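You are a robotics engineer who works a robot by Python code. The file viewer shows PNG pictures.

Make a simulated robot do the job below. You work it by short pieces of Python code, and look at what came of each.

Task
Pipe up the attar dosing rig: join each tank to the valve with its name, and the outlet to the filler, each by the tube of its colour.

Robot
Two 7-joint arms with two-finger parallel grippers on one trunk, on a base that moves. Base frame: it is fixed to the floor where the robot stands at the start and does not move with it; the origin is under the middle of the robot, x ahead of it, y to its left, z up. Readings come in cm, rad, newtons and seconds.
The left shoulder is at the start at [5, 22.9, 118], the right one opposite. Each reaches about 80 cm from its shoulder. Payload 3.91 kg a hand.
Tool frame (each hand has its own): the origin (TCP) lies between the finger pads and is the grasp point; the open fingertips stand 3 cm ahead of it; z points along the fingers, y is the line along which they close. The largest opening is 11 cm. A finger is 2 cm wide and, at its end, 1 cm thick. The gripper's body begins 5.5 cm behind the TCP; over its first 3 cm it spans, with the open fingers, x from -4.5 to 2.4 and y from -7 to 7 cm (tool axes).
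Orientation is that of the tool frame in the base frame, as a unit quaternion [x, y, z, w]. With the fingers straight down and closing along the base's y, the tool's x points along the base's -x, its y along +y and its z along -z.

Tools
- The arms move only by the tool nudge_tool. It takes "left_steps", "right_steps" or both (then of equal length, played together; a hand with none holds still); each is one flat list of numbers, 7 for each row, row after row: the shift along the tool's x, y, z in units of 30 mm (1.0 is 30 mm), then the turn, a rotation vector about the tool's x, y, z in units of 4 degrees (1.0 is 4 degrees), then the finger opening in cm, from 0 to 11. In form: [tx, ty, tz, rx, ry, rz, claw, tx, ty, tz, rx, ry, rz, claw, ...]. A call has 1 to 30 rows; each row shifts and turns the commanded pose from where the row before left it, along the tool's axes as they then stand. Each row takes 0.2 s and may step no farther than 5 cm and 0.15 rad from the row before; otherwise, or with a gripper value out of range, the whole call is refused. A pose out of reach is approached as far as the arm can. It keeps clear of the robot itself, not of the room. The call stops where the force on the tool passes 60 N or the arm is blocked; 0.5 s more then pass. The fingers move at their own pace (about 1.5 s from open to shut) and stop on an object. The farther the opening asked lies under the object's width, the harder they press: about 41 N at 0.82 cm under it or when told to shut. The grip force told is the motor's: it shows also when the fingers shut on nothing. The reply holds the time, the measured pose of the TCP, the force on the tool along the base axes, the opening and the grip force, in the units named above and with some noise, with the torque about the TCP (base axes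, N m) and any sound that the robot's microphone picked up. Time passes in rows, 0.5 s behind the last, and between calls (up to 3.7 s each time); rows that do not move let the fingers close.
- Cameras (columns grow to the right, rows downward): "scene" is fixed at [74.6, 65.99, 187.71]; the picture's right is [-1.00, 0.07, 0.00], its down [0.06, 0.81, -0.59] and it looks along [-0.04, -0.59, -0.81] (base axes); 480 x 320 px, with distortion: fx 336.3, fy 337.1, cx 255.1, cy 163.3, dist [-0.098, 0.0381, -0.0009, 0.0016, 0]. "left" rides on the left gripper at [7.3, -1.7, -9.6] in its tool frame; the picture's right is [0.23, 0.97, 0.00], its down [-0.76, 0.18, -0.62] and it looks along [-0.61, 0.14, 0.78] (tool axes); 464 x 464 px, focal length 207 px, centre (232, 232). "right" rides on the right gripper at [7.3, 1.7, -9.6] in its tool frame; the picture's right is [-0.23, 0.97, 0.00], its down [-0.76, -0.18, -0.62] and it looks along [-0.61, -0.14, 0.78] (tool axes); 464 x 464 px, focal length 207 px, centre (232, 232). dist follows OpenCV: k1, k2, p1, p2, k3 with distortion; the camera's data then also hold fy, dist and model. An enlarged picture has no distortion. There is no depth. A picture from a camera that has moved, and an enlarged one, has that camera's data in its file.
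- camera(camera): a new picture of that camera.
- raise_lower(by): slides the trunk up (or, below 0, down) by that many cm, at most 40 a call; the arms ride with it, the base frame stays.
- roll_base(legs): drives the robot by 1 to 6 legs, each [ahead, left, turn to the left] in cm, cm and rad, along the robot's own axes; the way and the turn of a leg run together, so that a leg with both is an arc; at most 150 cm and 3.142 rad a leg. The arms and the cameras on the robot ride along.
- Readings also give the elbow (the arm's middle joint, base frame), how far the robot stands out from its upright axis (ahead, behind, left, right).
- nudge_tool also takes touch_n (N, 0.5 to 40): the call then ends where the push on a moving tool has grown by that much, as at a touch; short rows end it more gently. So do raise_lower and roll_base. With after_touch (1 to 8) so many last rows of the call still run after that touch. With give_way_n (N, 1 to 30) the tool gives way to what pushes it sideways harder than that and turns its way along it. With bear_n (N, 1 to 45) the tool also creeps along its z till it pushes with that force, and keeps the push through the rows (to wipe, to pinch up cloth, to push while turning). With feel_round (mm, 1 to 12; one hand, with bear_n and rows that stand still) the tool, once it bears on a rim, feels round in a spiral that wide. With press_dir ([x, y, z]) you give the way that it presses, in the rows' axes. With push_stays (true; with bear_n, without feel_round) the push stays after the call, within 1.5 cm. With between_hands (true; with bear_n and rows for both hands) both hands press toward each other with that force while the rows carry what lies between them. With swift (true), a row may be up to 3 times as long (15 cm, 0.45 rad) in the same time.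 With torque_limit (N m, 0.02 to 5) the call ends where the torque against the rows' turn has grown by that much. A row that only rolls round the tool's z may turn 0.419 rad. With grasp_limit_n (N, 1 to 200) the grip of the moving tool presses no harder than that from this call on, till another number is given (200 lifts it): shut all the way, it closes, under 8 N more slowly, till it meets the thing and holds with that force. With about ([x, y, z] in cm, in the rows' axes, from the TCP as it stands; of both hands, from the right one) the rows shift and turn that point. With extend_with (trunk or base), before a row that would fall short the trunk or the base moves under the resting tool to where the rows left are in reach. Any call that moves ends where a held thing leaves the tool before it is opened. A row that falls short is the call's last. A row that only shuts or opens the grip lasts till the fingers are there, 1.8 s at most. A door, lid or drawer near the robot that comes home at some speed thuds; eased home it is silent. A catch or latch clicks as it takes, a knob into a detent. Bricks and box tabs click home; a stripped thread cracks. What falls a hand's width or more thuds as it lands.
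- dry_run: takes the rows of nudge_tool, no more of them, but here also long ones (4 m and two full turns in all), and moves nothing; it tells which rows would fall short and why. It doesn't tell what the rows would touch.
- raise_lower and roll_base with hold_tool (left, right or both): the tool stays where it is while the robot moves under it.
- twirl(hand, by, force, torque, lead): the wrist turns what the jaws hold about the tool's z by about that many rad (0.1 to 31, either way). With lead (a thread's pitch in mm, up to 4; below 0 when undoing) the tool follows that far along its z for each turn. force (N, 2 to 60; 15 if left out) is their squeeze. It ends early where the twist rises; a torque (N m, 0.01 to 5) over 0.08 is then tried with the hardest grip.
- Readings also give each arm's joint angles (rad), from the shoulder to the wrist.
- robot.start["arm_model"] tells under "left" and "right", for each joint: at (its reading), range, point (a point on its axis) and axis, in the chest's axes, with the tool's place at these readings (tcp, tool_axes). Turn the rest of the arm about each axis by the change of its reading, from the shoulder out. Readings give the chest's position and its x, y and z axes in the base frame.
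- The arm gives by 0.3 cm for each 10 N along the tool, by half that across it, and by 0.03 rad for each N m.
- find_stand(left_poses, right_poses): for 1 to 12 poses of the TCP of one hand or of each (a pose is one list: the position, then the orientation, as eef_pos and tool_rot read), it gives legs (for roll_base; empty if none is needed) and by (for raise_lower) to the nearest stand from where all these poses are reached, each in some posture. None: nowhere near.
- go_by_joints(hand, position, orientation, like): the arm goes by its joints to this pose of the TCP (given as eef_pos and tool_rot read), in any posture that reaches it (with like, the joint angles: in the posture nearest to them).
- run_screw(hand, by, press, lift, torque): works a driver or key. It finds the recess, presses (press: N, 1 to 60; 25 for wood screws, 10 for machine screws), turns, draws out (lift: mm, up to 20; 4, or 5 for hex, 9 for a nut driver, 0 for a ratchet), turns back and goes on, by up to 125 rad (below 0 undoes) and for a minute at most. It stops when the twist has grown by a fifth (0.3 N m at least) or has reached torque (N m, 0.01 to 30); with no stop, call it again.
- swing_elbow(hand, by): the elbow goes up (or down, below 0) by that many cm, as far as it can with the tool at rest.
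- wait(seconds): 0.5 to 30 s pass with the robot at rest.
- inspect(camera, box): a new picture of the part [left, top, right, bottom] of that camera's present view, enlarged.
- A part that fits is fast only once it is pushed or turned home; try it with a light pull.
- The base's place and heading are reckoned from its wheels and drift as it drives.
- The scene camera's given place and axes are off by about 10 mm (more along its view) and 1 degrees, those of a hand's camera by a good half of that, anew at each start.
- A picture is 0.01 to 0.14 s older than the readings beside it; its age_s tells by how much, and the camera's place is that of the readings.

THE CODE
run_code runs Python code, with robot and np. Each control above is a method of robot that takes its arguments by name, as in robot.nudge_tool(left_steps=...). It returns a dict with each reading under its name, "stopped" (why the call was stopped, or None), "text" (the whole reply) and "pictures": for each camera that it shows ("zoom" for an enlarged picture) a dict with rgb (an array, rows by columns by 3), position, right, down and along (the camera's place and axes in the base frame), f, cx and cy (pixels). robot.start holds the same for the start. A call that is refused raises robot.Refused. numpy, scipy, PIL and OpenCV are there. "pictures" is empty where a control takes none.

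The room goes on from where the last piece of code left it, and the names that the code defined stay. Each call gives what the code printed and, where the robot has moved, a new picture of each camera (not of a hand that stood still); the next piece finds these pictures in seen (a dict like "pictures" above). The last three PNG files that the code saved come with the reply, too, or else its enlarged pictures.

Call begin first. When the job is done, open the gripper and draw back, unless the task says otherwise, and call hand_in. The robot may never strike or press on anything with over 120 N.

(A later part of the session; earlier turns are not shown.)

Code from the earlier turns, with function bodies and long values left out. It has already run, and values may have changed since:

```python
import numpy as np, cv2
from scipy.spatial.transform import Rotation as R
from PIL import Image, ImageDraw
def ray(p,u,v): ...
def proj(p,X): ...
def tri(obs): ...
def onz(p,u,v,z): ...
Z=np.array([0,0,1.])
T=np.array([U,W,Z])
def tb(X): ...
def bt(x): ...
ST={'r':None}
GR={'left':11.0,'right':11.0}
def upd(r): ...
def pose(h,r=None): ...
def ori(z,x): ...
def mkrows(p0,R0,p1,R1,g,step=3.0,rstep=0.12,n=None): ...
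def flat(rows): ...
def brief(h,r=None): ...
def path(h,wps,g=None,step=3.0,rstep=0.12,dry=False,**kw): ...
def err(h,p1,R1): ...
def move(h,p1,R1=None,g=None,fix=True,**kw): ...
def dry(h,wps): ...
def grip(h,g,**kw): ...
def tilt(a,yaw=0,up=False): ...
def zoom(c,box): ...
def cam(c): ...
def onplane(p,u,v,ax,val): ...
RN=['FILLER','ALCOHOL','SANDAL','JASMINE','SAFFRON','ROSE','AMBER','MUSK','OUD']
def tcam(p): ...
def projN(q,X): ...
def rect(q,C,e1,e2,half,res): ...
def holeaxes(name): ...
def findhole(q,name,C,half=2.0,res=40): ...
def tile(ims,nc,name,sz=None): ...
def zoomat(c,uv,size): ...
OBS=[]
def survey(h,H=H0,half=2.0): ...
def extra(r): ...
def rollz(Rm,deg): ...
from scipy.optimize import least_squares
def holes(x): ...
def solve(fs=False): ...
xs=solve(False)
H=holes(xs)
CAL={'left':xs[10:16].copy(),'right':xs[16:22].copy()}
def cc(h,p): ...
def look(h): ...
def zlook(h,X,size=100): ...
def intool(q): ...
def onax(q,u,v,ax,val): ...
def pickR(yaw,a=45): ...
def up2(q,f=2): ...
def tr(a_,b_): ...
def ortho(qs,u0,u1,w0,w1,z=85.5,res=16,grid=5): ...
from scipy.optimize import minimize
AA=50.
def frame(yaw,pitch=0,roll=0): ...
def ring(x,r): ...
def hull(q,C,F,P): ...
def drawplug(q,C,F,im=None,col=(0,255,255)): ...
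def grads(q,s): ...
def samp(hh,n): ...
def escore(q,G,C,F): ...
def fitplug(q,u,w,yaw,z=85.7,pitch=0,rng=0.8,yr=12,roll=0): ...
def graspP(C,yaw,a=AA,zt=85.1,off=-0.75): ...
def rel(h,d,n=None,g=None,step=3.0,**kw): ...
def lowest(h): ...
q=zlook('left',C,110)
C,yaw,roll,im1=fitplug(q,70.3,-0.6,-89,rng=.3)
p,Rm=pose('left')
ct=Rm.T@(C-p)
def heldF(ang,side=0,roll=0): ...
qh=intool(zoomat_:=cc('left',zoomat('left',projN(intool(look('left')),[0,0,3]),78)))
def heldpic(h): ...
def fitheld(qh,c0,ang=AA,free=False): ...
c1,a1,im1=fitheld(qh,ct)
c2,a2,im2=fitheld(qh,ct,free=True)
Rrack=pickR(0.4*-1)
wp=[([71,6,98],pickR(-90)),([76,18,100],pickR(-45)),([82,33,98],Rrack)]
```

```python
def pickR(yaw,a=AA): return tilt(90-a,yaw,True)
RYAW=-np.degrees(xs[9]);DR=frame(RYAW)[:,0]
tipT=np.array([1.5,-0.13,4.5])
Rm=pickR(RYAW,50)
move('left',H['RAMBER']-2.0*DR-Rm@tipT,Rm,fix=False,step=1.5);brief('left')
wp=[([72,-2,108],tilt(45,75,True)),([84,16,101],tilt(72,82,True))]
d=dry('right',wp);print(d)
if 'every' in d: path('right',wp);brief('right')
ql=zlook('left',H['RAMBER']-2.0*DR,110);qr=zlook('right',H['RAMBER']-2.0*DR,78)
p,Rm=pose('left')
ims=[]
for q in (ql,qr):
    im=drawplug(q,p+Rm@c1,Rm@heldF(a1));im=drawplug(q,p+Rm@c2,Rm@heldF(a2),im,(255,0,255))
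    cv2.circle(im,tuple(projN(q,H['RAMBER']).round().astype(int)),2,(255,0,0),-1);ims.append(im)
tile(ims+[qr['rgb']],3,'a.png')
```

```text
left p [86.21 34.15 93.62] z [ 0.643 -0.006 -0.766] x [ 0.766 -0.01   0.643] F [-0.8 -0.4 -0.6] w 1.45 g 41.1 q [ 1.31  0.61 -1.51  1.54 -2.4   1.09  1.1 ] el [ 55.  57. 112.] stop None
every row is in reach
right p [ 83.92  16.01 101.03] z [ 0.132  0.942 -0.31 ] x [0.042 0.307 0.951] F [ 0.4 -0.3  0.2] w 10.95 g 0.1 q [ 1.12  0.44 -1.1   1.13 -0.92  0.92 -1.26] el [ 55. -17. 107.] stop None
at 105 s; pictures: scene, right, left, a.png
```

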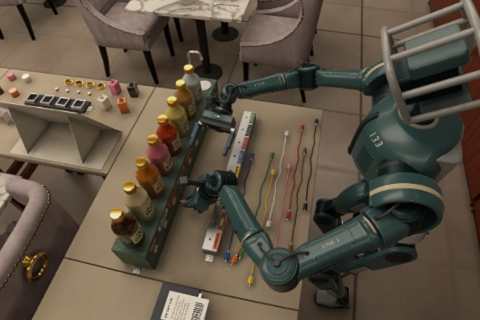

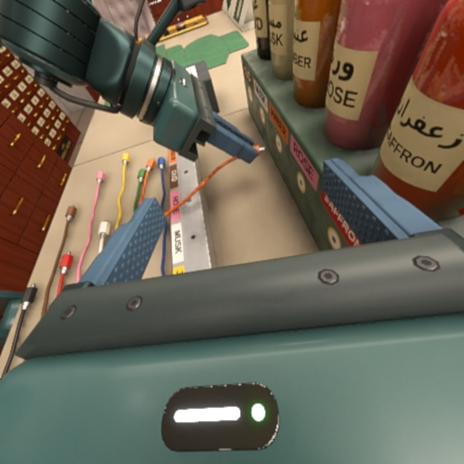

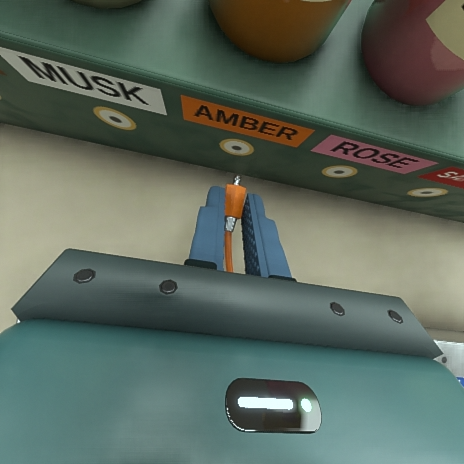

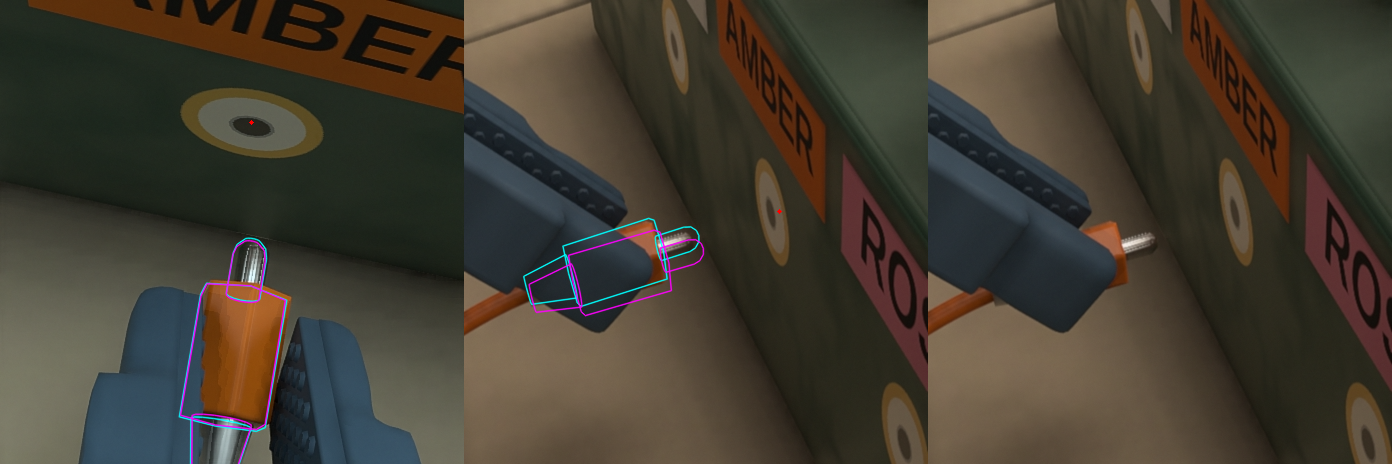

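```python
def hidden(uv,h):
    y=(245+(uv[0]-65)*0.15) if h=='left' else (283-(uv[0]-65)*0.135)
    return uv[1]>y-6
def sight(h,half=1.2,nmax=5,names=None,near=None):
    q0=look(h);out=[];ims=[];c=[]
    for n,C in H.items():
        if names and n not in names: continue
        v=C-q0['position']
        if v@q0['along']<3: continue
        uv=projN(q0,C)
        if not(8<uv[0]<456 and 8<uv[1]) or hidden(uv,h): continue
        nrm=Z if n[0]=='V' else -DR
        if -v@nrm/np.linalg.norm(v)<0.1: continue
        c.append((np.linalg.norm(v),n,uv))
    for _,n,uv in sorted(c,key=lambda t:t[0])[:nmax+3]:
        if len(out)>=nmax: break
        q=cc(h,zoomat(h,uv,78));X,sc,im=findhole(q,n,H[n],half)
        cv2.putText(im,n[:5]+' %.2f'%sc,(2,12),0,0.35,(255,0,255),1);ims.append(im)
        if sc>0.78: out.append((n,X,q))
    return out,ims,q0
def localize(h,sp=0.1,sr=0.002,show=False,**kw):
    ob,ims,q0=sight(h,**kw);p,Rm=q0['tool']
    Rc=np.array([q0['right'],q0['down'],q0['along']]).T
    def res(v,raw=False):
        Rn=R.from_rotvec(v[3:]).as_matrix();pos=p+v[:3]+Rn@(q0['position']-p);o=[]
        for n,X,q in ob:
            d=Rc.T@(X-q0['position']);m=(Rn@Rc).T@(H[n]-pos)
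            o+=list((m[:2]/m[2]-d[:2]/d[2])/0.001)
        return np.array(o) if raw else np.r_[o,v[:3]/sp,v[3:]/sr]
    v=least_squares(res,np.zeros(6),loss='soft_l1',f_scale=2,x_scale='jac').x
    print('loc',[n for n,_,_ in ob],v[:3].round(2),v[3:].round(4),'maxres %.1f'%(np.abs(res(v,True)).max() if ob else 0))
    if show and ims: tile(ims,8,'loc.png')
    return p+v[:3],R.from_rotvec(v[3:]).as_matrix()@Rm
HELD={'left':(c1,a1)}
def tipof(h): 
    c,a=HELD[h];return c+2.1*heldF(a)[:,0]
def axisof(n): return DR if n[0]=='R' else -Z
def tiperr(h,n,pr=None):
    p,Rm=pr or localize(h);e=p+Rm@tipof(h)-H[n];D=axisof(n)
    print('tip-hole',e.round(2),'along %.2f'%(e@D),'axis',(Rm@heldF(HELD[h][1])[:,0]).round(3));return e
e=tiperr('left','RAMBER')
rel('left',-0.5*DR-e,step=0.6)
e=tiperr('left','RAMBER')
q=zlook('left',H['RAMBER'],90);qr=zlook('right',H['RAMBER'],78)
tile([q['rgb'],qr['rgb']],2,'a.png')
```

```text
loc ['RAMBER', 'RMUSK', 'RROSE', 'RSAFFRON'] [0.06 0.03 0.04] [ 0.    -0.    -0.001] maxres 0.3
tip-hole [-2.05 -0.28  0.31] along -2.05 axis [ 1.    -0.013  0.007]
loc ['RAMBER', 'RMUSK', 'RROSE', 'RSAFFRON'] [ 0.   -0.07  0.07] [-0.002 -0.    -0.   ] maxres 0.3
tip-hole [-0.52  0.07 -0.  ] along -0.52 axis [ 1.    -0.012  0.007]
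at 106 s; pictures: scene, left, a.png
```

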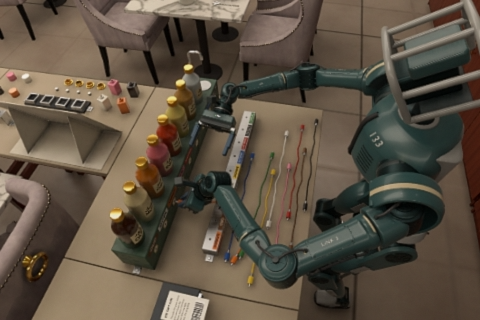

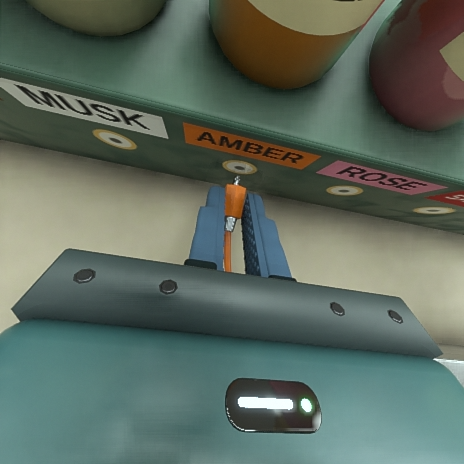

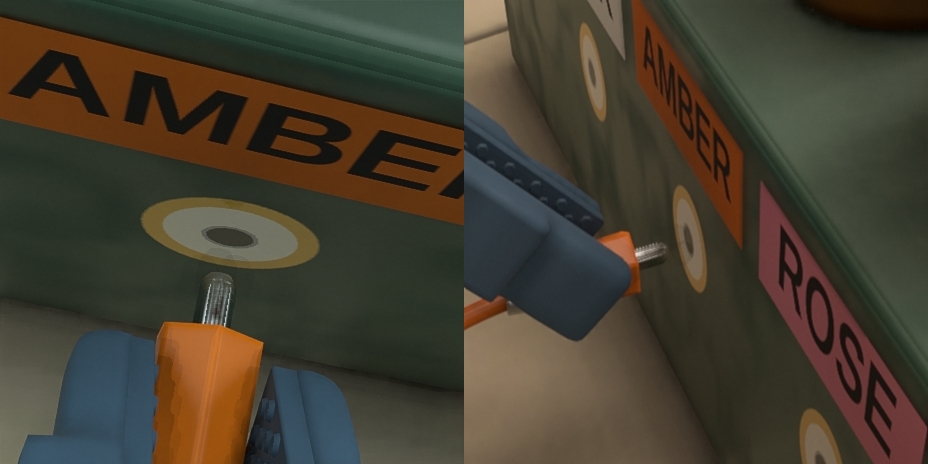

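```python
def depth(h,n):
    p,Rm=pose(h);return (p+Rm@tipof(h)-H[n])@axisof(n)
def force(h): 
    r=ST['r'];return tb(r.get(h+'_mean force',r[h+'_force']))
rel('left',0.45*DR+[0,-0.06,0],n=2)
for i in range(8):
    r=rel('left',0.15*DR,n=1)
    F=force('left');print(i,'depth %.2f'%depth('left','RAMBER'),F.round(1),r['left_gripper_width'])
    if np.linalg.norm(F)>12: break
q=zlook('left',H['RAMBER'],90);qr=zlook('right',H['RAMBER'],78)
tile([q['rgb'],qr['rgb']],2,'a.png')
```

```text
0 depth 0.12 [-0.2  0.4  0.5] 1.45
1 depth 0.11 [-1.3  1.1  0.1] 1.45
2 depth 0.23 [-3.4  1.1  0.8] 1.45
3 depth 0.41 [-5.6  1.1  0.5] 1.45
4 depth 0.46 [-5.9  1.9  0.5] 1.45
5 depth 0.51 [-7.9  2.   0.8] 1.45
6 depth 0.51 [-10.4   0.8   1.3] 1.45
  >> heard: snap
7 depth 0.81 [-9.1  1.1  1.1] 1.45
at 110 s; pictures: scene, left, a.png
```

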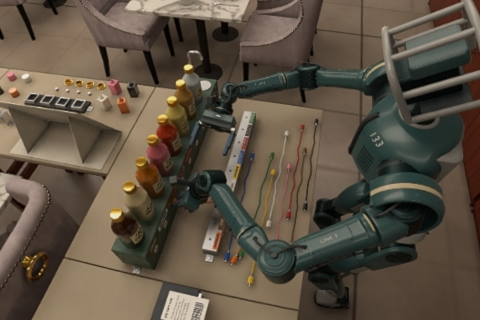

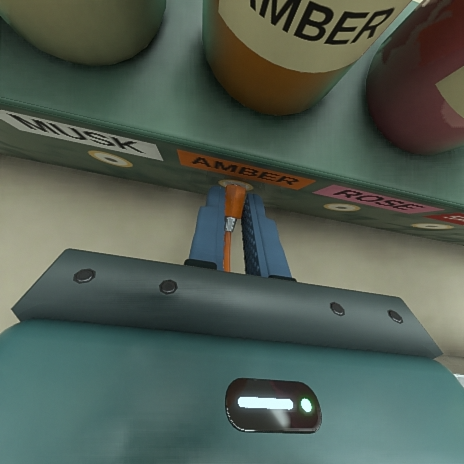

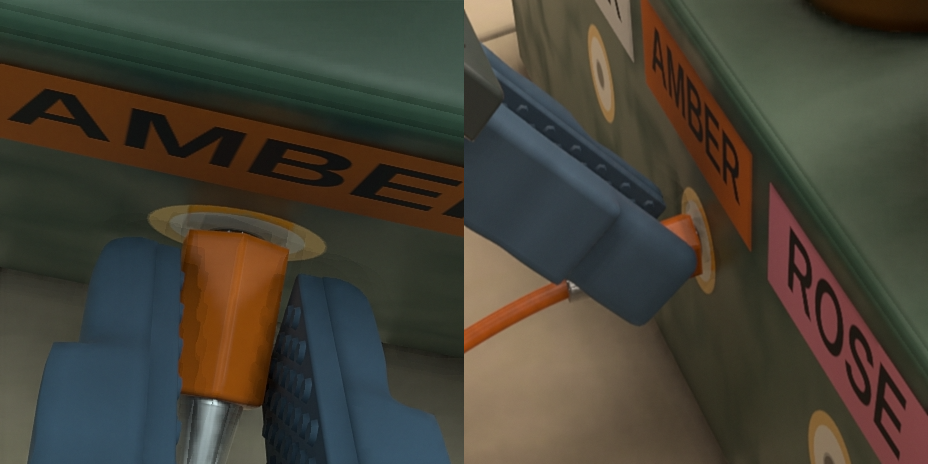

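```python
for i in range(4):
    r=rel('left',0.12*DR,n=1)
    F=force('left');print(i,'depth %.2f'%depth('left','RAMBER'),F.round(1),r['left_gripper_width'])
    if np.linalg.norm(F)>18: break
e=tiperr('left','RAMBER')
q1=zlook('left',H['RAMBER'],78)
for i in range(10):
    r=rel('left',-0.12*DR,n=1)
    F=force('left');print(i,'depth %.2f'%depth('left','RAMBER'),F.round(1),r['left_gripper_width'])
    if F@DR>2.5: break
q=zlook('left',H['RAMBER'],78);qr=zlook('right',H['RAMBER'],78)
tile([q1['rgb'],q['rgb'],qr['rgb']],3,'a.png')
```

```text
0 depth 0.90 [-9.6  1.7  1.1] 1.45
1 depth 0.92 [-11.8   2.1   1.5] 1.45
2 depth 0.92 [-13.5   1.4   2.1] 1.45
3 depth 0.92 [-16.    3.3   1.8] 1.45
loc ['RMUSK', 'RROSE', 'RSAFFRON'] [ 0.03  0.01 -0.1 ] [-0.  0. -0.] maxres 0.3
tip-hole [ 0.96  0.22 -0.36] along 0.96 axis [ 1.    -0.005 -0.011]
0 depth 0.92 [-15.1   1.    2.2] 1.45
1 depth 0.93 [-10.2   1.3   1.3] 1.45
2 depth 0.93 [-7.7  1.3  0.9] 1.45
3 depth 0.92 [-5.1  1.5  0.5] 1.45
4 depth 0.93 [-2.4  0.4 -0.5] 1.45
5 depth 0.92 [ 0.   0.7 -0.4] 1.45
6 depth 0.92 [ 2.4  0.2 -1.3] 1.45
7 depth 0.90 [ 7.1 -1.3 -0.1] 1.45
at 115 s; pictures: scene, a.png
```

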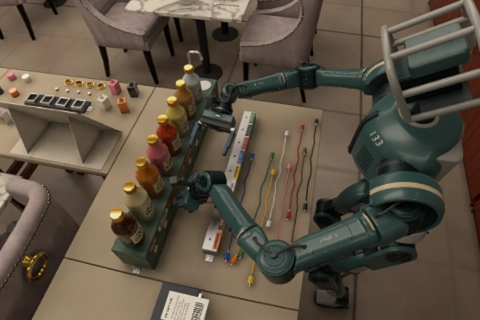

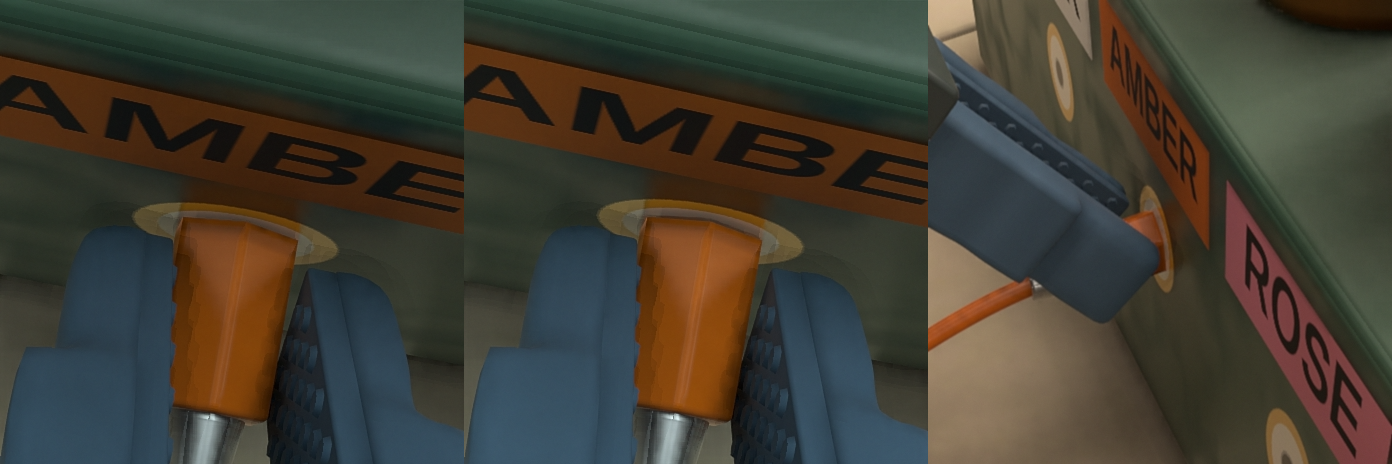

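```python
rel('left',0.25*DR,n=1);print(force('left'))
grip('left',3.2)
p,Rm=pose('left');rel('left',-4*Rm[:,2]+[0,0,1],step=1.0)
q=zlook('left',H['RAMBER']-DR,78);qr=zlook('right',H['RAMBER']-DR,78)
Fs=frame(RYAW)
tile([drawplug(q,H['RAMBER']-1.1*DR,Fs),drawplug(qr,H['RAMBER']-1.1*DR,Fs),qr['rgb']],3,'a.png')
path('right',[([70,-2,110],tilt(45,75,True)),([60,-12,112],rollz(tilt(20),90))])
path('left',[([76,34,108],pickR(0,60)),([68,30,114],rollz(tilt(0),-90)),([68,30,114],tilt(-10))],g=11)
def omap(h,u0=44,u1=95,w0=-22,w1=62,res=14,z=85.5,name='map.png'):
    qs=[look(h)]+[cc(h,zoom(h,[x,y,x+170,y+170])) for y in (0,130) for x in (0,147,294)]
    Image.fromarray(ortho(qs,u0,u1,w0,w1,z,res)).save(name)
omap('left')
```

```text
[-0.304 -0.397 -0.1  ]
at 129 s; pictures: scene, right, left, a.png, map.png
```

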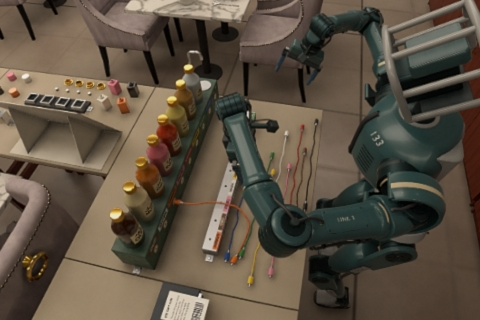

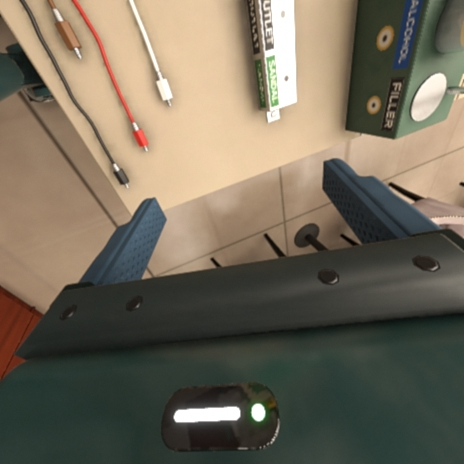

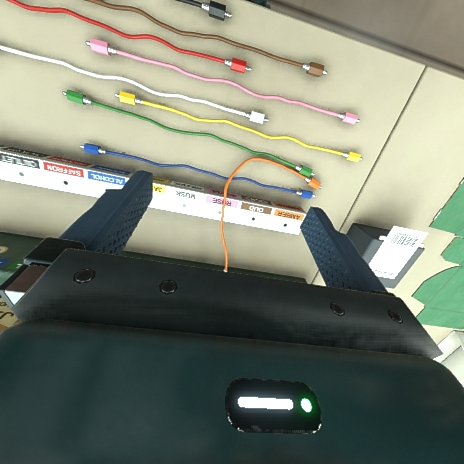

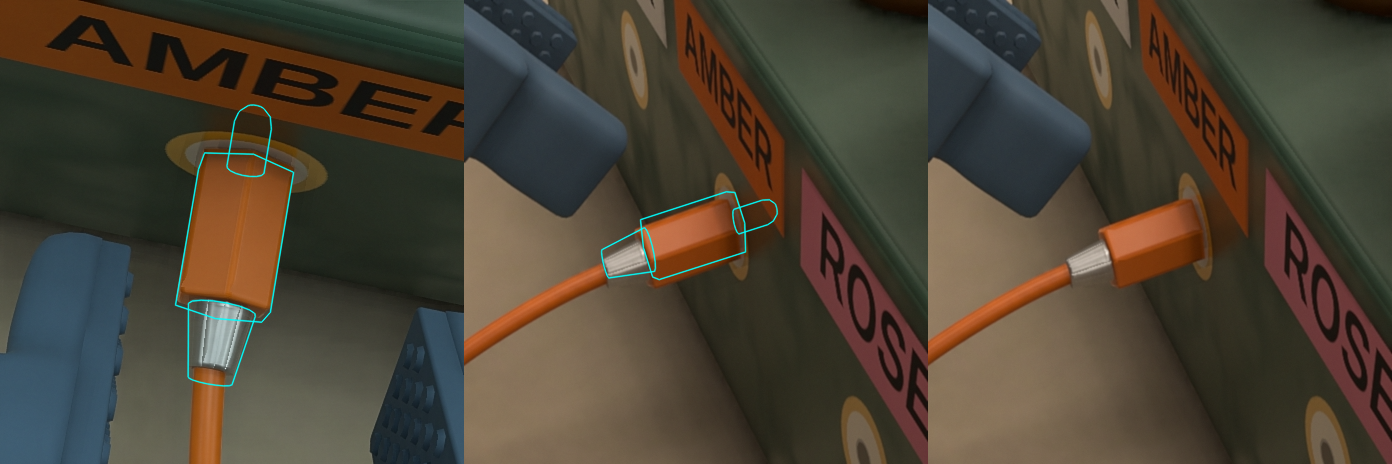

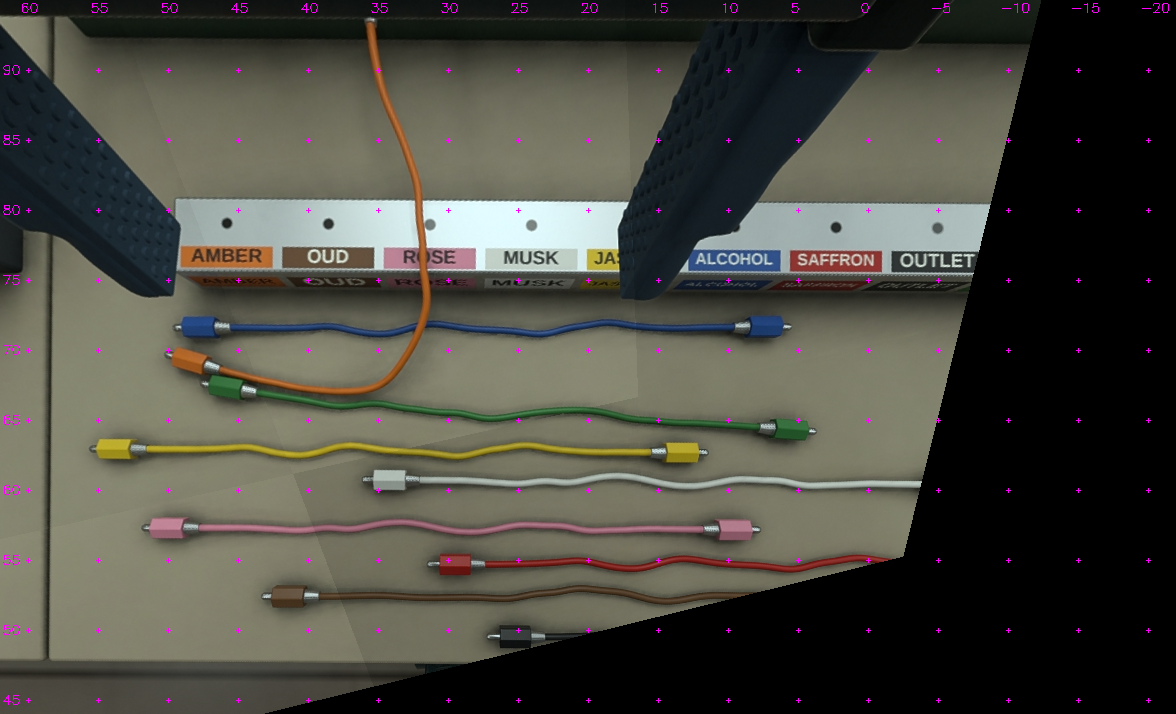

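```python
ORG=np.zeros(3)
def tp(X): return T@np.array(X,float)+ORG
def pose(h,r=None):
    r=r or ST['r']
    return tp(r[h+'_eef_pos']), T@R.from_quat(r[h+'_tool_rot']).as_matrix()
def tcam(p):
    q=dict(p)
    for k in ('right','down','along'): q[k]=tb(p[k])
    q['position']=tp(p['position']);return q
def fixq(q,pr):
    p,Rm=q['tool'];Rn=pr[1]@Rm.T;o=dict(q);o['position']=pr[0]+Rn@(q['position']-p)
    for k in ('right','down','along'): o[k]=Rn@q[k]
    o['tool']=pr;return o
LM={}
for n in H:
    LM['L'+n]=dict(C=H[n]+(np.array([-2.1,0,0]) if n[0]=='V' else np.array([0,0,2.4])),n=n)
def lrect(q,k,hw,hh,res=30):
    e1,e2=holeaxes(k[1:]);gx=np.arange(-int(hw*res),int(hw*res)+1)/res;gy=np.arange(-int(hh*res),int(hh*res)+1)/res
    X=LM[k]['C']+gx[None,:,None]*e1+gy[:,None,None]*e2
    uv=projN(q,X).astype(np.float32)
    return cv2.remap(q['rgb'],uv[...,0],uv[...,1],cv2.INTER_LINEAR,borderValue=0)
def learn(h,names):
    pr=localize(h,nmax=8);q0=look(h)
    for n in names:
        k='L'+n;q=fixq(cc(h,zoomat(h,projN(q0,LM[k]['C']),110)),pr)
        LM[k]['t']=lrect(q,k,2.6,0.8)
move('left',[70,41,105],tilt(15),fix=False);learn('left',['VAMBER','VOUD','VROSE','RAMBER','RMUSK'])
move('left',[70,48,105],tilt(15),fix=False);learn('left',['ROUD'])
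move('left',[70,24,105],tilt(15),fix=False);learn('left',['VMUSK','VJASMINE','RROSE','RSAFFRON'])
move('left',[70,7,105],tilt(15),fix=False);learn('left',['VALCOHOL','VSAFFRON','VOUTLET','RJASMINE','RSANDAL'])
move('left',[64,44,112],tilt(15),fix=False)
move('right',[70,-12,105],tilt(15),fix=False);learn('right',['VSANDAL','RALCOHOL','RFILLER'])
tile([LM[k]['t'] for k in LM],6,'a.png')
```

```text
loc ['VOUD', 'VAMBER', 'VMUSK', 'VJASMINE', 'RMUSK', 'ROUD', 'RSAFFRON', 'RJASMINE'] [-0.04  0.02  0.04] [-0.001 -0.001 -0.001] maxres 0.3
loc ['VAMBER', 'VOUD', 'VMUSK', 'RMUSK', 'ROUD', 'RSAFFRON'] [0.05 0.06 0.05] [-0.002 -0.001  0.001] maxres 0.4
loc ['VMUSK', 'VJASMINE', 'VROSE', 'VALCOHOL', 'VOUD', 'VSAFFRON', 'VAMBER', 'RSAFFRON'] [-0.02 -0.    0.01] [-0.001  0.    -0.001] maxres 0.5
loc ['VSAFFRON', 'VALCOHOL', 'VOUTLET', 'VJASMINE', 'VSANDAL', 'VMUSK', 'RJASMINE', 'RSANDAL'] [-0.2  -0.13  0.  ] [-0.001  0.001 -0.001] maxres 0.9
loc ['VSANDAL', 'VOUTLET', 'VSAFFRON', 'VALCOHOL', 'RALCOHOL', 'RFILLER', 'RSANDAL', 'RSAFFRON'] [ 0.03 -0.06  0.09] [ 0.001 -0.     0.   ] maxres 0.5
at 142 s; pictures: scene, right, left, a.png
```

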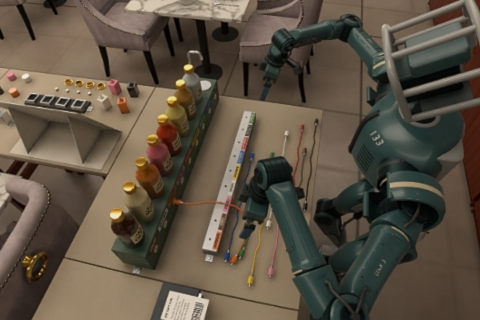

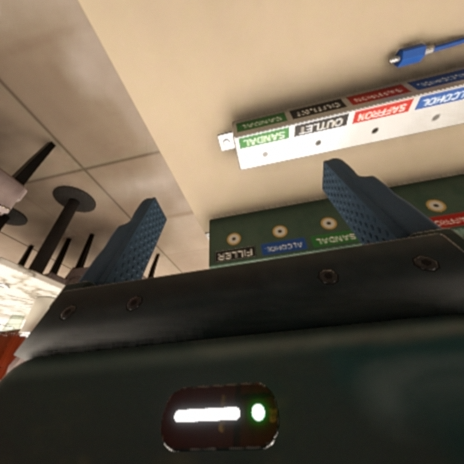

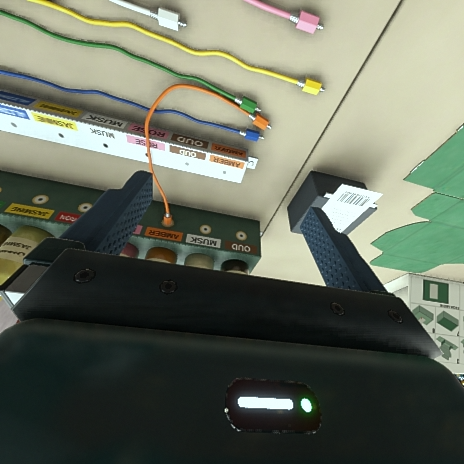

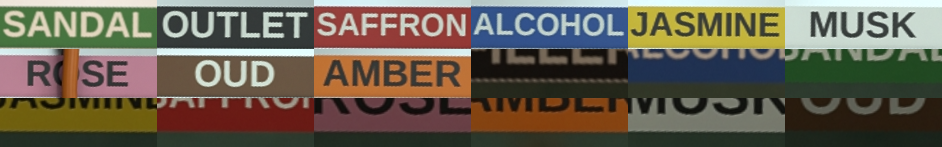

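```python
for n in RN: LM['LR'+n]['C']=H['R'+n]+[0,0,3.25]
move('right',[70,-12,105],tilt(22),fix=False);learn('right',['RALCOHOL','RFILLER'])
move('right',[60,-16,112],rollz(tilt(20),60),fix=False)
move('left',[70,46,105],tilt(22),fix=False);learn('left',['RAMBER','RMUSK','ROUD'])
move('left',[70,24,105],tilt(22),fix=False);learn('left',['RROSE','RSAFFRON'])
move('left',[70,7,105],tilt(22),fix=False);learn('left',['RJASMINE','RSANDAL'])
tile([LM[k]['t'] for k in LM],6,'a.png')
def findlabel(q,k,half):
    im=lrect(q,k,2.6+half,0.8+half).astype(np.float32).mean(2);t=LM[k]['t'].astype(np.float32).mean(2)
    c=cv2.matchTemplate(im,t,cv2.TM_CCOEFF_NORMED);j,i=np.unravel_index(c.argmax(),c.shape);sc=c[j,i]
    if not(0<i<c.shape[1]-1 and 0<j<c.shape[0]-1): return None,0
    di=0.5*(c[j,i-1]-c[j,i+1])/(c[j,i-1]-2*sc+c[j,i+1]);dj=0.5*(c[j-1,i]-c[j+1,i])/(c[j-1,i]-2*sc+c[j+1,i])
    e1,e2=holeaxes(k[1:])
    return LM[k]['C']+(i+di-(c.shape[1]-1)/2)/30*e1+(j+dj-(c.shape[0]-1)/2)/30*e2,float(sc)
DONE={'RAMBER'}
def PT(n): return H[n] if n in H else LM[n]['C']
def sight(h,half=1.0,nmax=7):
    q0=look(h);out=[];ims=[];c=[]
    for n in [k for k in H if k not in DONE]+list(LM):
        C=PT(n);v=C-q0['position']
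        if v@q0['along']<3: continue
        uv=projN(q0,C)
        if not(12<uv[0]<452 and 12<uv[1]) or hidden(uv,h): continue
        nrm=Z if n.lstrip('L')[0]=='V' else -DR
        if -v@nrm/np.linalg.norm(v)<0.1: continue
        c.append((np.linalg.norm(v),n,uv))
    for dist,n,uv in sorted(c,key=lambda t:t[0])[:nmax+6]:
        if len(out)>=nmax: break
        if n in H:
            q=cc(h,zoomat(h,uv,78));X,sc,im=findhole(q,n,H[n],half+0.3);ims.append(im)
            if sc>0.78: out.append((n,X,q))
        else:
            q=cc(h,zoomat(h,uv,int(np.clip(1700/dist,78,170))));X,sc=findlabel(q,n,half)
            if sc>0.72: out.append((n,X,q))
    return out,ims,q0
def localize(h,sp=0.1,sr=0.002,**kw):
    ob,ims,q0=sight(h,**kw);p,Rm=q0['tool']
    Rc=np.array([q0['right'],q0['down'],q0['along']]).T
    def res(v,raw=False):
        Rn=R.from_rotvec(v[3:]).as_matrix();pos=p+v[:3]+Rn@(q0['position']-p);o=[]
        for n,X,q in ob:
            d=Rc.T@(X-q0['position']);m=(Rn@Rc).T@(PT(n)-pos)
            o+=list((m[:2]/m[2]-d[:2]/d[2])/(0.001 if n in H else 0.0025))
        return np.array(o) if raw else np.r_[o,v[:3]/sp,v[3:]/sr]
    v=least_squares(res,np.zeros(6),loss='soft_l1',f_scale=2,x_scale='jac').x
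    print('loc',' '.join(n[:5] for n,_,_ in ob),v[:3].round(2),v[3:].round(4),'maxres %.1f'%(np.abs(res(v,True)).max() if ob else 0))
    return p+v[:3],R.from_rotvec(v[3:]).as_matrix()@Rm
def reloc(h,half=2.0):
    "after a base move: correct the table frame"
    global T,ORG
    p,Rm=pose(h);p2,R2=localize(h,sp=np.array([2,2,.1]),sr=np.array([.002,.002,.03]),half=half,nmax=12)
    a=R.from_matrix(R2@Rm.T).as_rotvec()[2];Rz=R.from_rotvec([0,0,a]).as_matrix()
    d=p2-p;d[2]=0
    ORG=Rz@(ORG-p)+p+d;T=Rz@T
    print('chest now',tp(ST['r']['chest position']).round(1))
localize('left',nmax=12)
```

```text
loc ['VSANDAL', 'VOUTLET', 'VSAFFRON', 'VALCOHOL', 'RALCOHOL', 'RFILLER', 'RSANDAL', 'RSAFFRON'] [ 0.02 -0.02  0.06] [-0. -0. -0.] maxres 0.4
loc ['VAMBER', 'VOUD', 'VMUSK', 'RMUSK', 'ROUD', 'RSAFFRON'] [-0.04 -0.02  0.05] [-0.001 -0.    -0.   ] maxres 0.5
loc ['VMUSK', 'VJASMINE', 'VROSE', 'VALCOHOL', 'VOUD', 'VSAFFRON', 'VAMBER', 'RSAFFRON'] [0.07 0.05 0.01] [-0.001 -0.    -0.   ] maxres 0.7
loc ['VSAFFRON', 'VALCOHOL', 'VOUTLET', 'VJASMINE', 'VSANDAL', 'VMUSK', 'RSANDAL', 'RJASMINE'] [-0.16 -0.13  0.01] [-0.002  0.    -0.001] maxres 0.8
loc LVSAF LVALC LVOUT VSAFF VALCO VOUTL LVJAS LVSAN VJASM VSAND LVMUS VMUSK [-0.15 -0.13  0.01] [-0.002  0.001 -0.001] maxres 0.9
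at 149 s; pictures: scene, right, left, a.png
```

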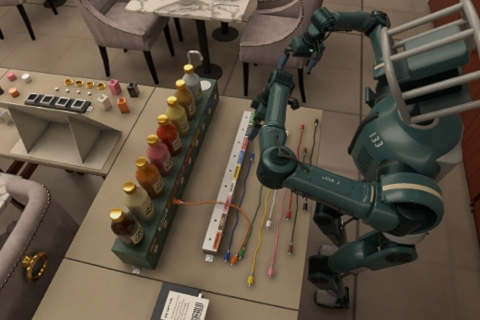

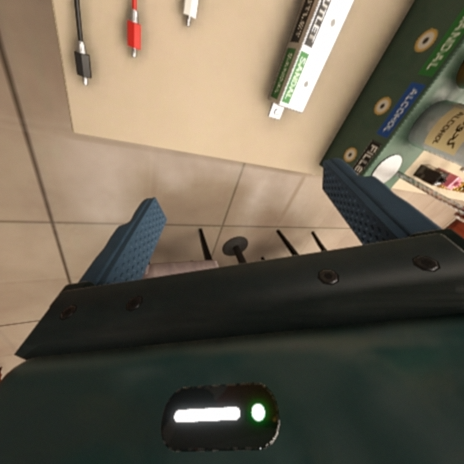

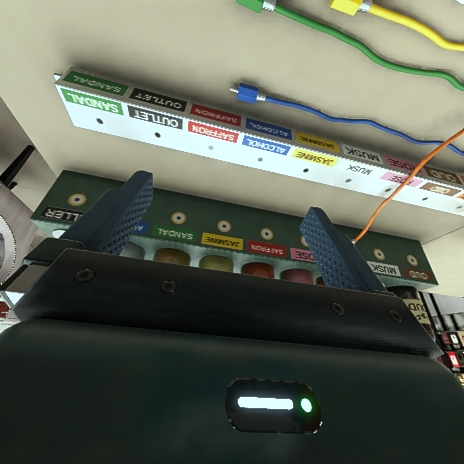

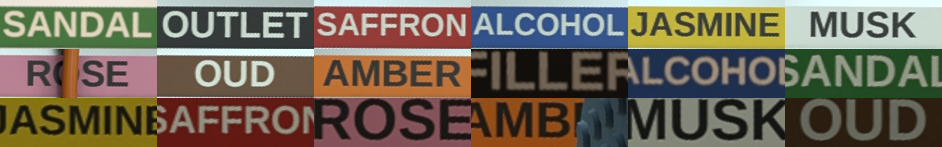

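```python
LM.pop('LRAMBER')
YOFF={'left':-0.14,'right':0.0};PL={}
def shift(h,dw,du=0):
    r=upd(robot.roll_base(legs=[[du,dw,0]]));extra(r);print(r['stopped'])
def hover(h,u,w,yaw,via=(),g=3.4,a=AA,hz=3,**kw):
    p,Rm=graspP([u,w,85.7],yaw,a)
    wp=list(via)+[(p+[0,0,hz+5]-2*Rm[:,2],Rm),(p+[0,0,hz]-2*Rm[:,2],Rm)]
    d=dry(h,wp+[(p,Rm)])
    if 'every row is in' not in d: print(d);return
    path(h,wp,g=g);brief(h)
    return refit(h,u,w,yaw,**kw)
def refit(h,u,w,yaw,size=110,**kw):
    q=zlook(h,[u,w,85.7],size)
    C,yaw,roll,im=fitplug(q,u,w,yaw,**kw);Image.fromarray(im).save('a.png');PL[h]=(C,yaw);return q
def descend(h,g=2.8,a=AA,side=0.,off=-0.75):
    C,yaw=PL[h];p,Rm=graspP(C,yaw,a,off=off);p=p-Rm[:,1]*(YOFF[h]+side)
    path(h,[(p+[0,0,2.2],Rm)],g=g,step=1.5)
    q=zlook(h,C,110);C,yaw,roll,im0=fitplug(q,C[0],C[1],yaw,rng=.32,yr=6)
    p,Rm=graspP(C,yaw,a,off=off);p=p-Rm[:,1]*(YOFF[h]+side)
    path(h,[(p+[0,0,1.8],Rm)],step=1.5)
    r=rel(h,[0,0,-2.5],n=18,touch_n=3);print('lowest',lowest(h).round(2),'F',force(h).round(1))
    q=zlook(h,C,100);C,yaw,roll,im=fitplug(q,C[0],C[1],yaw,rng=.32,yr=6);PL[h]=(C,yaw)
    p,Rm=pose(h);ct=Rm.T@(C-p);print('in tool',ct.round(2),(Rm.T@frame(yaw)[:,0]).round(3))
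    tile([im0,im],2,'a.png');PL[h+'ct']=ct;PL[h+'im']=im
    return lowest(h)[2]<85.15
def close(h,a=AA,lift=3,centre=True):
    ct=PL[h+'ct'];p,Rm=pose(h)
    rel(h,(Rm[:,1]*(ct[1]-YOFF[h]) if centre else 0)+np.array([0,0,0.05]))
    grip(h,0);rel(h,[0,0,lift],step=1);brief(h)
    qh=heldpic(h);c0=np.array([ct[0],0,ct[2]])+0.06*np.array([-np.cos(np.radians(a)),0,np.sin(np.radians(a))])
    c,an,im=fitheld(qh,c0,a);HELD[h]=(c,an);tile([PL[h+'im'],im],2,'a.png')
move('left',[66,20,108],tilt(22),fix=False)
shift('left',-14)
reloc('left')
hover('left',64.3,5.4,-94,via=[([66,12,104],tilt(10,60))])
```

```text
None
loc LVSAF LVOUT LVALC VSAFF VOUTL VALCO LVSAN LVJAS VSAND VJASM LVMUS VMUSK [-0.17 -0.03  0.06] [-0.    -0.    -0.001] maxres 0.4
chest now [ 23.8   3.9 118. ]
left p [64.44  8.62 92.65] z [-0.047 -0.644 -0.764] x [-0.058 -0.762  0.646] F [ 0.3 -0.  -1. ] w 3.4 g 0.1 q [ 1.13  0.76 -1.38  1.9  -1.5   0.97 -0.66] el [ 50.  47. 108.] stop None
plug [64.18  5.86 85.7 ] yaw -96.6 roll -11 score 3.87
at 157 s; pictures: scene, right, left, a.png
```

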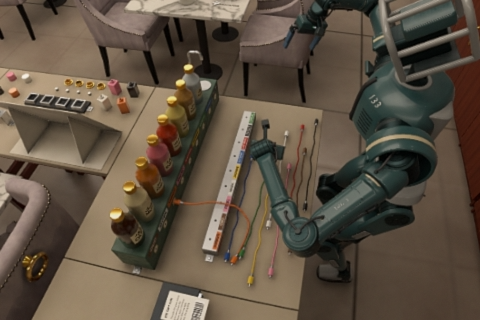

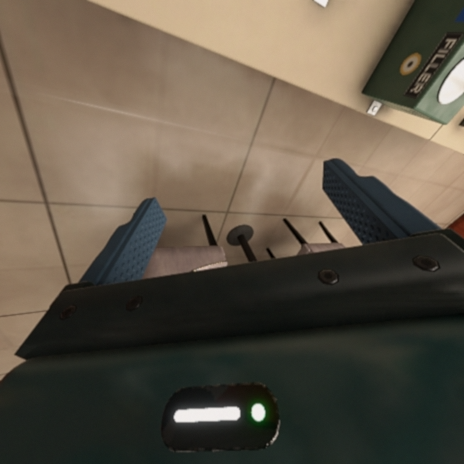

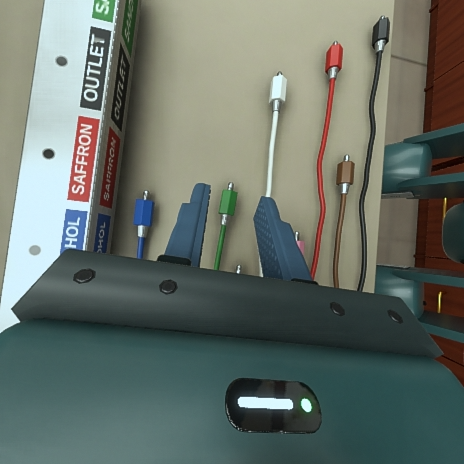

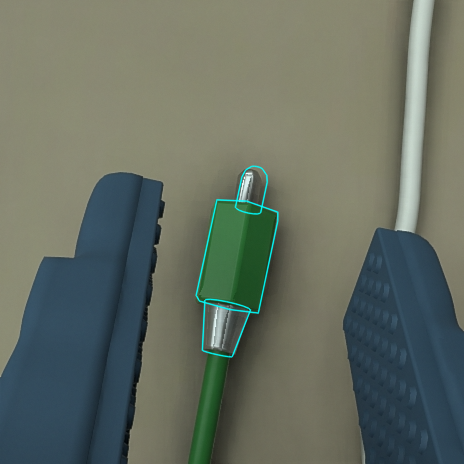

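```python
if descend('left'): close('left')
```

```text
plug [64.22  5.93 85.7 ] yaw -96.7 roll -12 score 3.69
  >> stopped in row 16 (left hand): the force on the tool changed by as much as was asked; the commanded pose now lies on the row's line, as far along as the tool got
lowest [64.06  6.51 85.05] F [ 0.5 -0.1  0.1]
plug [64.2   5.97 85.7 ] yaw -94.6 roll 1 score 3.92
in tool [-0.18 -0.2   2.89] [ 0.769 -0.041  0.638]
left p [64.29  7.85 91.06] z [-0.079 -0.632 -0.771] x [-0.093 -0.765  0.637] F [ 0.9  0.1 -0.5] w 1.46 g 40.3 q [ 1.1   0.72 -1.39  1.86 -1.51  0.98 -0.72] el [ 51.  46. 107.] stop None
held [-0.09  0.02  3.09] ang 50.7 roll -3 score 3.31 tip [1.53 0.02 4.42]
at 164 s; pictures: scene, left, a.png
```

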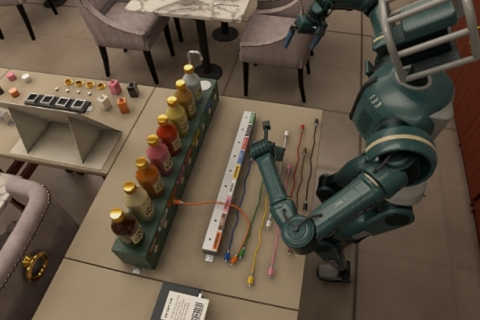

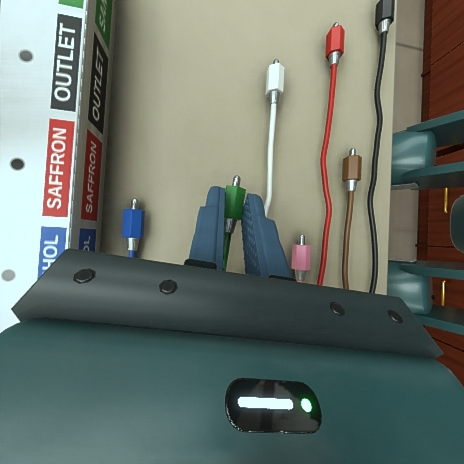

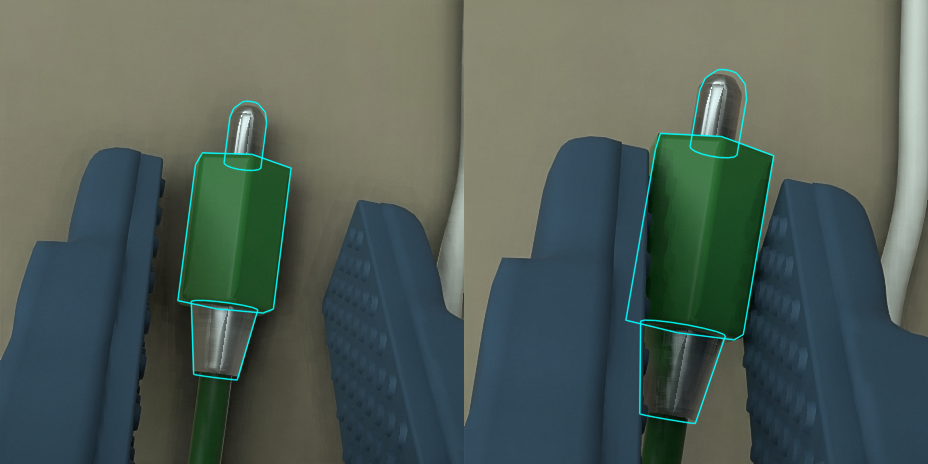

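```python
def portR(h,n,yaw=0):
    a=HELD[h][1]
    return pickR(RYAW,a) if n[0]=='R' else tilt(a,yaw)
def approach(h,n,via=(),yaw=0,d0=2.5,step=1.5):
    Rm=portR(h,n,yaw);D=axisof(n);t=Rm@tipof(h)
    wp=list(via)+[(H[n]-d0*D-t+[0,0,3],Rm),(H[n]-d0*D-t,Rm)]
    d=dry(h,wp+[(H[n]+1.5*D-t,Rm)])
    if 'every row is in' not in d: print(d);return False
    r=path(h,wp,step=step,rstep=0.08);brief(h)
    if r['stopped']: return False
    c,an,im=fitheld(heldpic(h),*HELD[h]);old=HELD[h]
    if np.linalg.norm(c-old[0])>0.3: print('PLUG MOVED?')
    HELD[h]=(np.array([(c[0]+old[0][0])/2,c[1],(c[2]+old[0][2])/2]),old[1])
    e=tiperr(h,n)
    q=zlook(h,H[n]-D*1.5,130);tile([im,q['rgb']],2,'a.png');PL[h+'e']=e
    return True
def align(h,n,gap=0.45):
    D=axisof(n);e=PL[h+'e']
    rel(h,-gap*D-e,step=0.6);e=tiperr(h,n);PL[h+'e']=e
    return zlook(h,H[n],78)
ok=approach('left','VSANDAL',via=[([65,-3,94],pickR(-95)),([68,-9,100],tilt(30,-40)@R.from_rotvec([0,0,-1.2]).as_matrix())])
```

```text
left p [74.77 -8.62 95.52] z [ 0.774 -0.003 -0.633] x [-0.633 -0.002 -0.774] F [-0.8  0.7 -0.1] w 1.46 g 41.3 q [ 1.67 -0.21 -2.01  1.45 -2.33  1.31 -1.2 ] el [ 59.  19. 120.] stop None
held [-0.35  0.13  3.11] ang 50.4 roll -3 score 3.24 tip [1.27 0.13 4.44]
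loc LVSAN VSAND LVOUT VOUTL VSAFF LRFIL RFILL [ 0.05 -0.1  -0.05] [-0.     0.    -0.002] maxres 0.5
tip-hole [0.14 0.   2.44] along -2.44 axis [ 0.    -0.003 -1.   ]
at 174 s; pictures: scene, left, a.png
```

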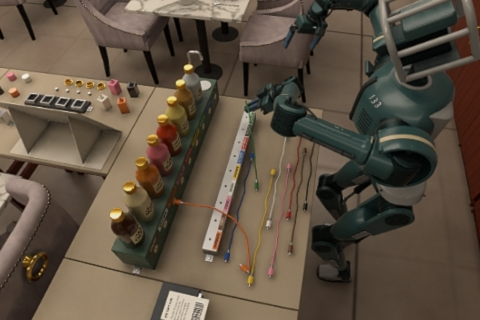

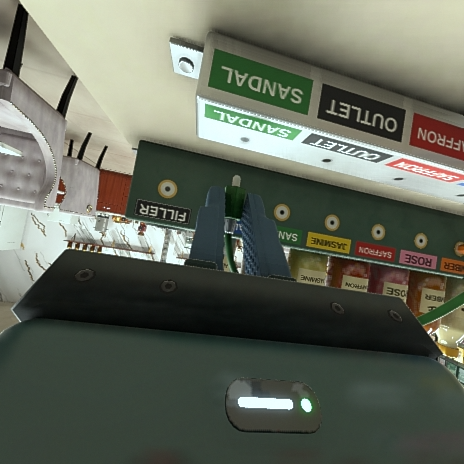

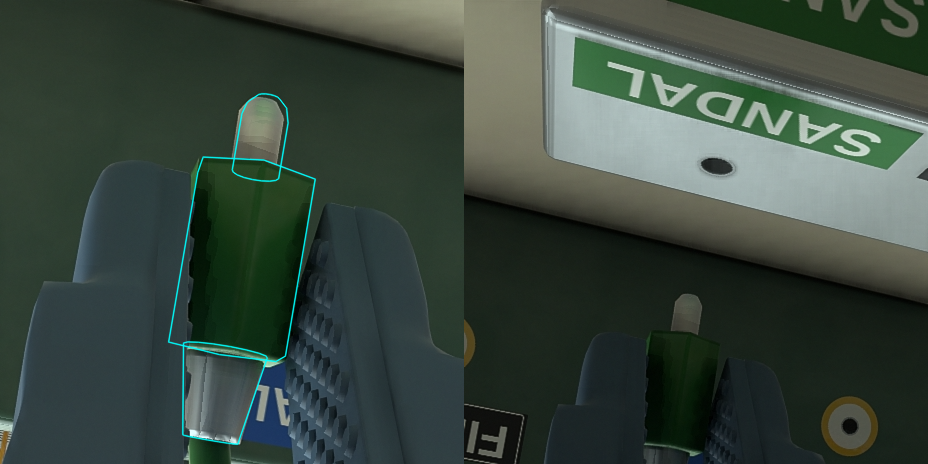

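```python
CT={}
for h in ('left','right'):
    vs={o['view']:o for o in OBS if o['h']==h}.values()
    P=np.array([o['tool'][1].T@(o['pos']-o['tool'][0]) for o in vs]);Rs=R.from_matrix([o['tool'][1].T@o['Rc'] for o in vs])
    print(h,P)
    CT[h]=(np.median(P,0),Rs.mean().as_matrix())
def cc(h,p):
    q=tcam(p);c=CAL[h];Rc=np.array([q['right'],q['down'],q['along']]).T
    Rt=R.from_matrix(Rc@CT[h][1].T).as_matrix();q['tool']=(q['position']-Rt@CT[h][0],Rt)
    q['position']=q['position']+Rc@c[:3];Rc=Rc@R.from_rotvec(c[3:]).as_matrix()
    q['right'],q['down'],q['along']=Rc.T;q['h']=h;return q
print(look('left')['tool'][0],pose('left')[0]);upd(robot.wait(seconds=0.5));print(look('left')['tool'][0],pose('left')[0])
c,an,im=fitheld(heldpic('left'),np.array([-0.1,0,3.0]),50);Image.fromarray(im).save('a.png')
```

```text
left [[ 7.105 -1.639 -9.665]
 [ 7.185 -1.748 -9.607]
 [ 7.003 -1.729 -9.539]
 [ 7.038 -1.684 -9.708]
 [ 7.336 -1.918 -9.499]
 [ 7.404 -1.739 -9.517]
 [ 7.482 -1.869 -9.5  ]
 [ 7.355 -1.71  -9.556]]
right [[ 7.311  1.711 -9.742]
 [ 7.135  1.754 -9.609]
 [ 7.244  1.55  -9.622]
 [ 7.301  1.41  -9.606]
 [ 7.106  1.711 -9.686]
 [ 7.096  1.824 -9.698]
 [ 7.318  1.874 -9.544]]
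[74.856 -8.538 95.687] [74.767 -8.617 95.52 ]
[74.865 -8.535 95.687] [74.745 -8.613 95.52 ]
held [-0.18  0.04  3.15] ang 50.3 roll -2 score 3.40 tip [1.44 0.04 4.49]
at 174 s; pictures: scene, a.png
```

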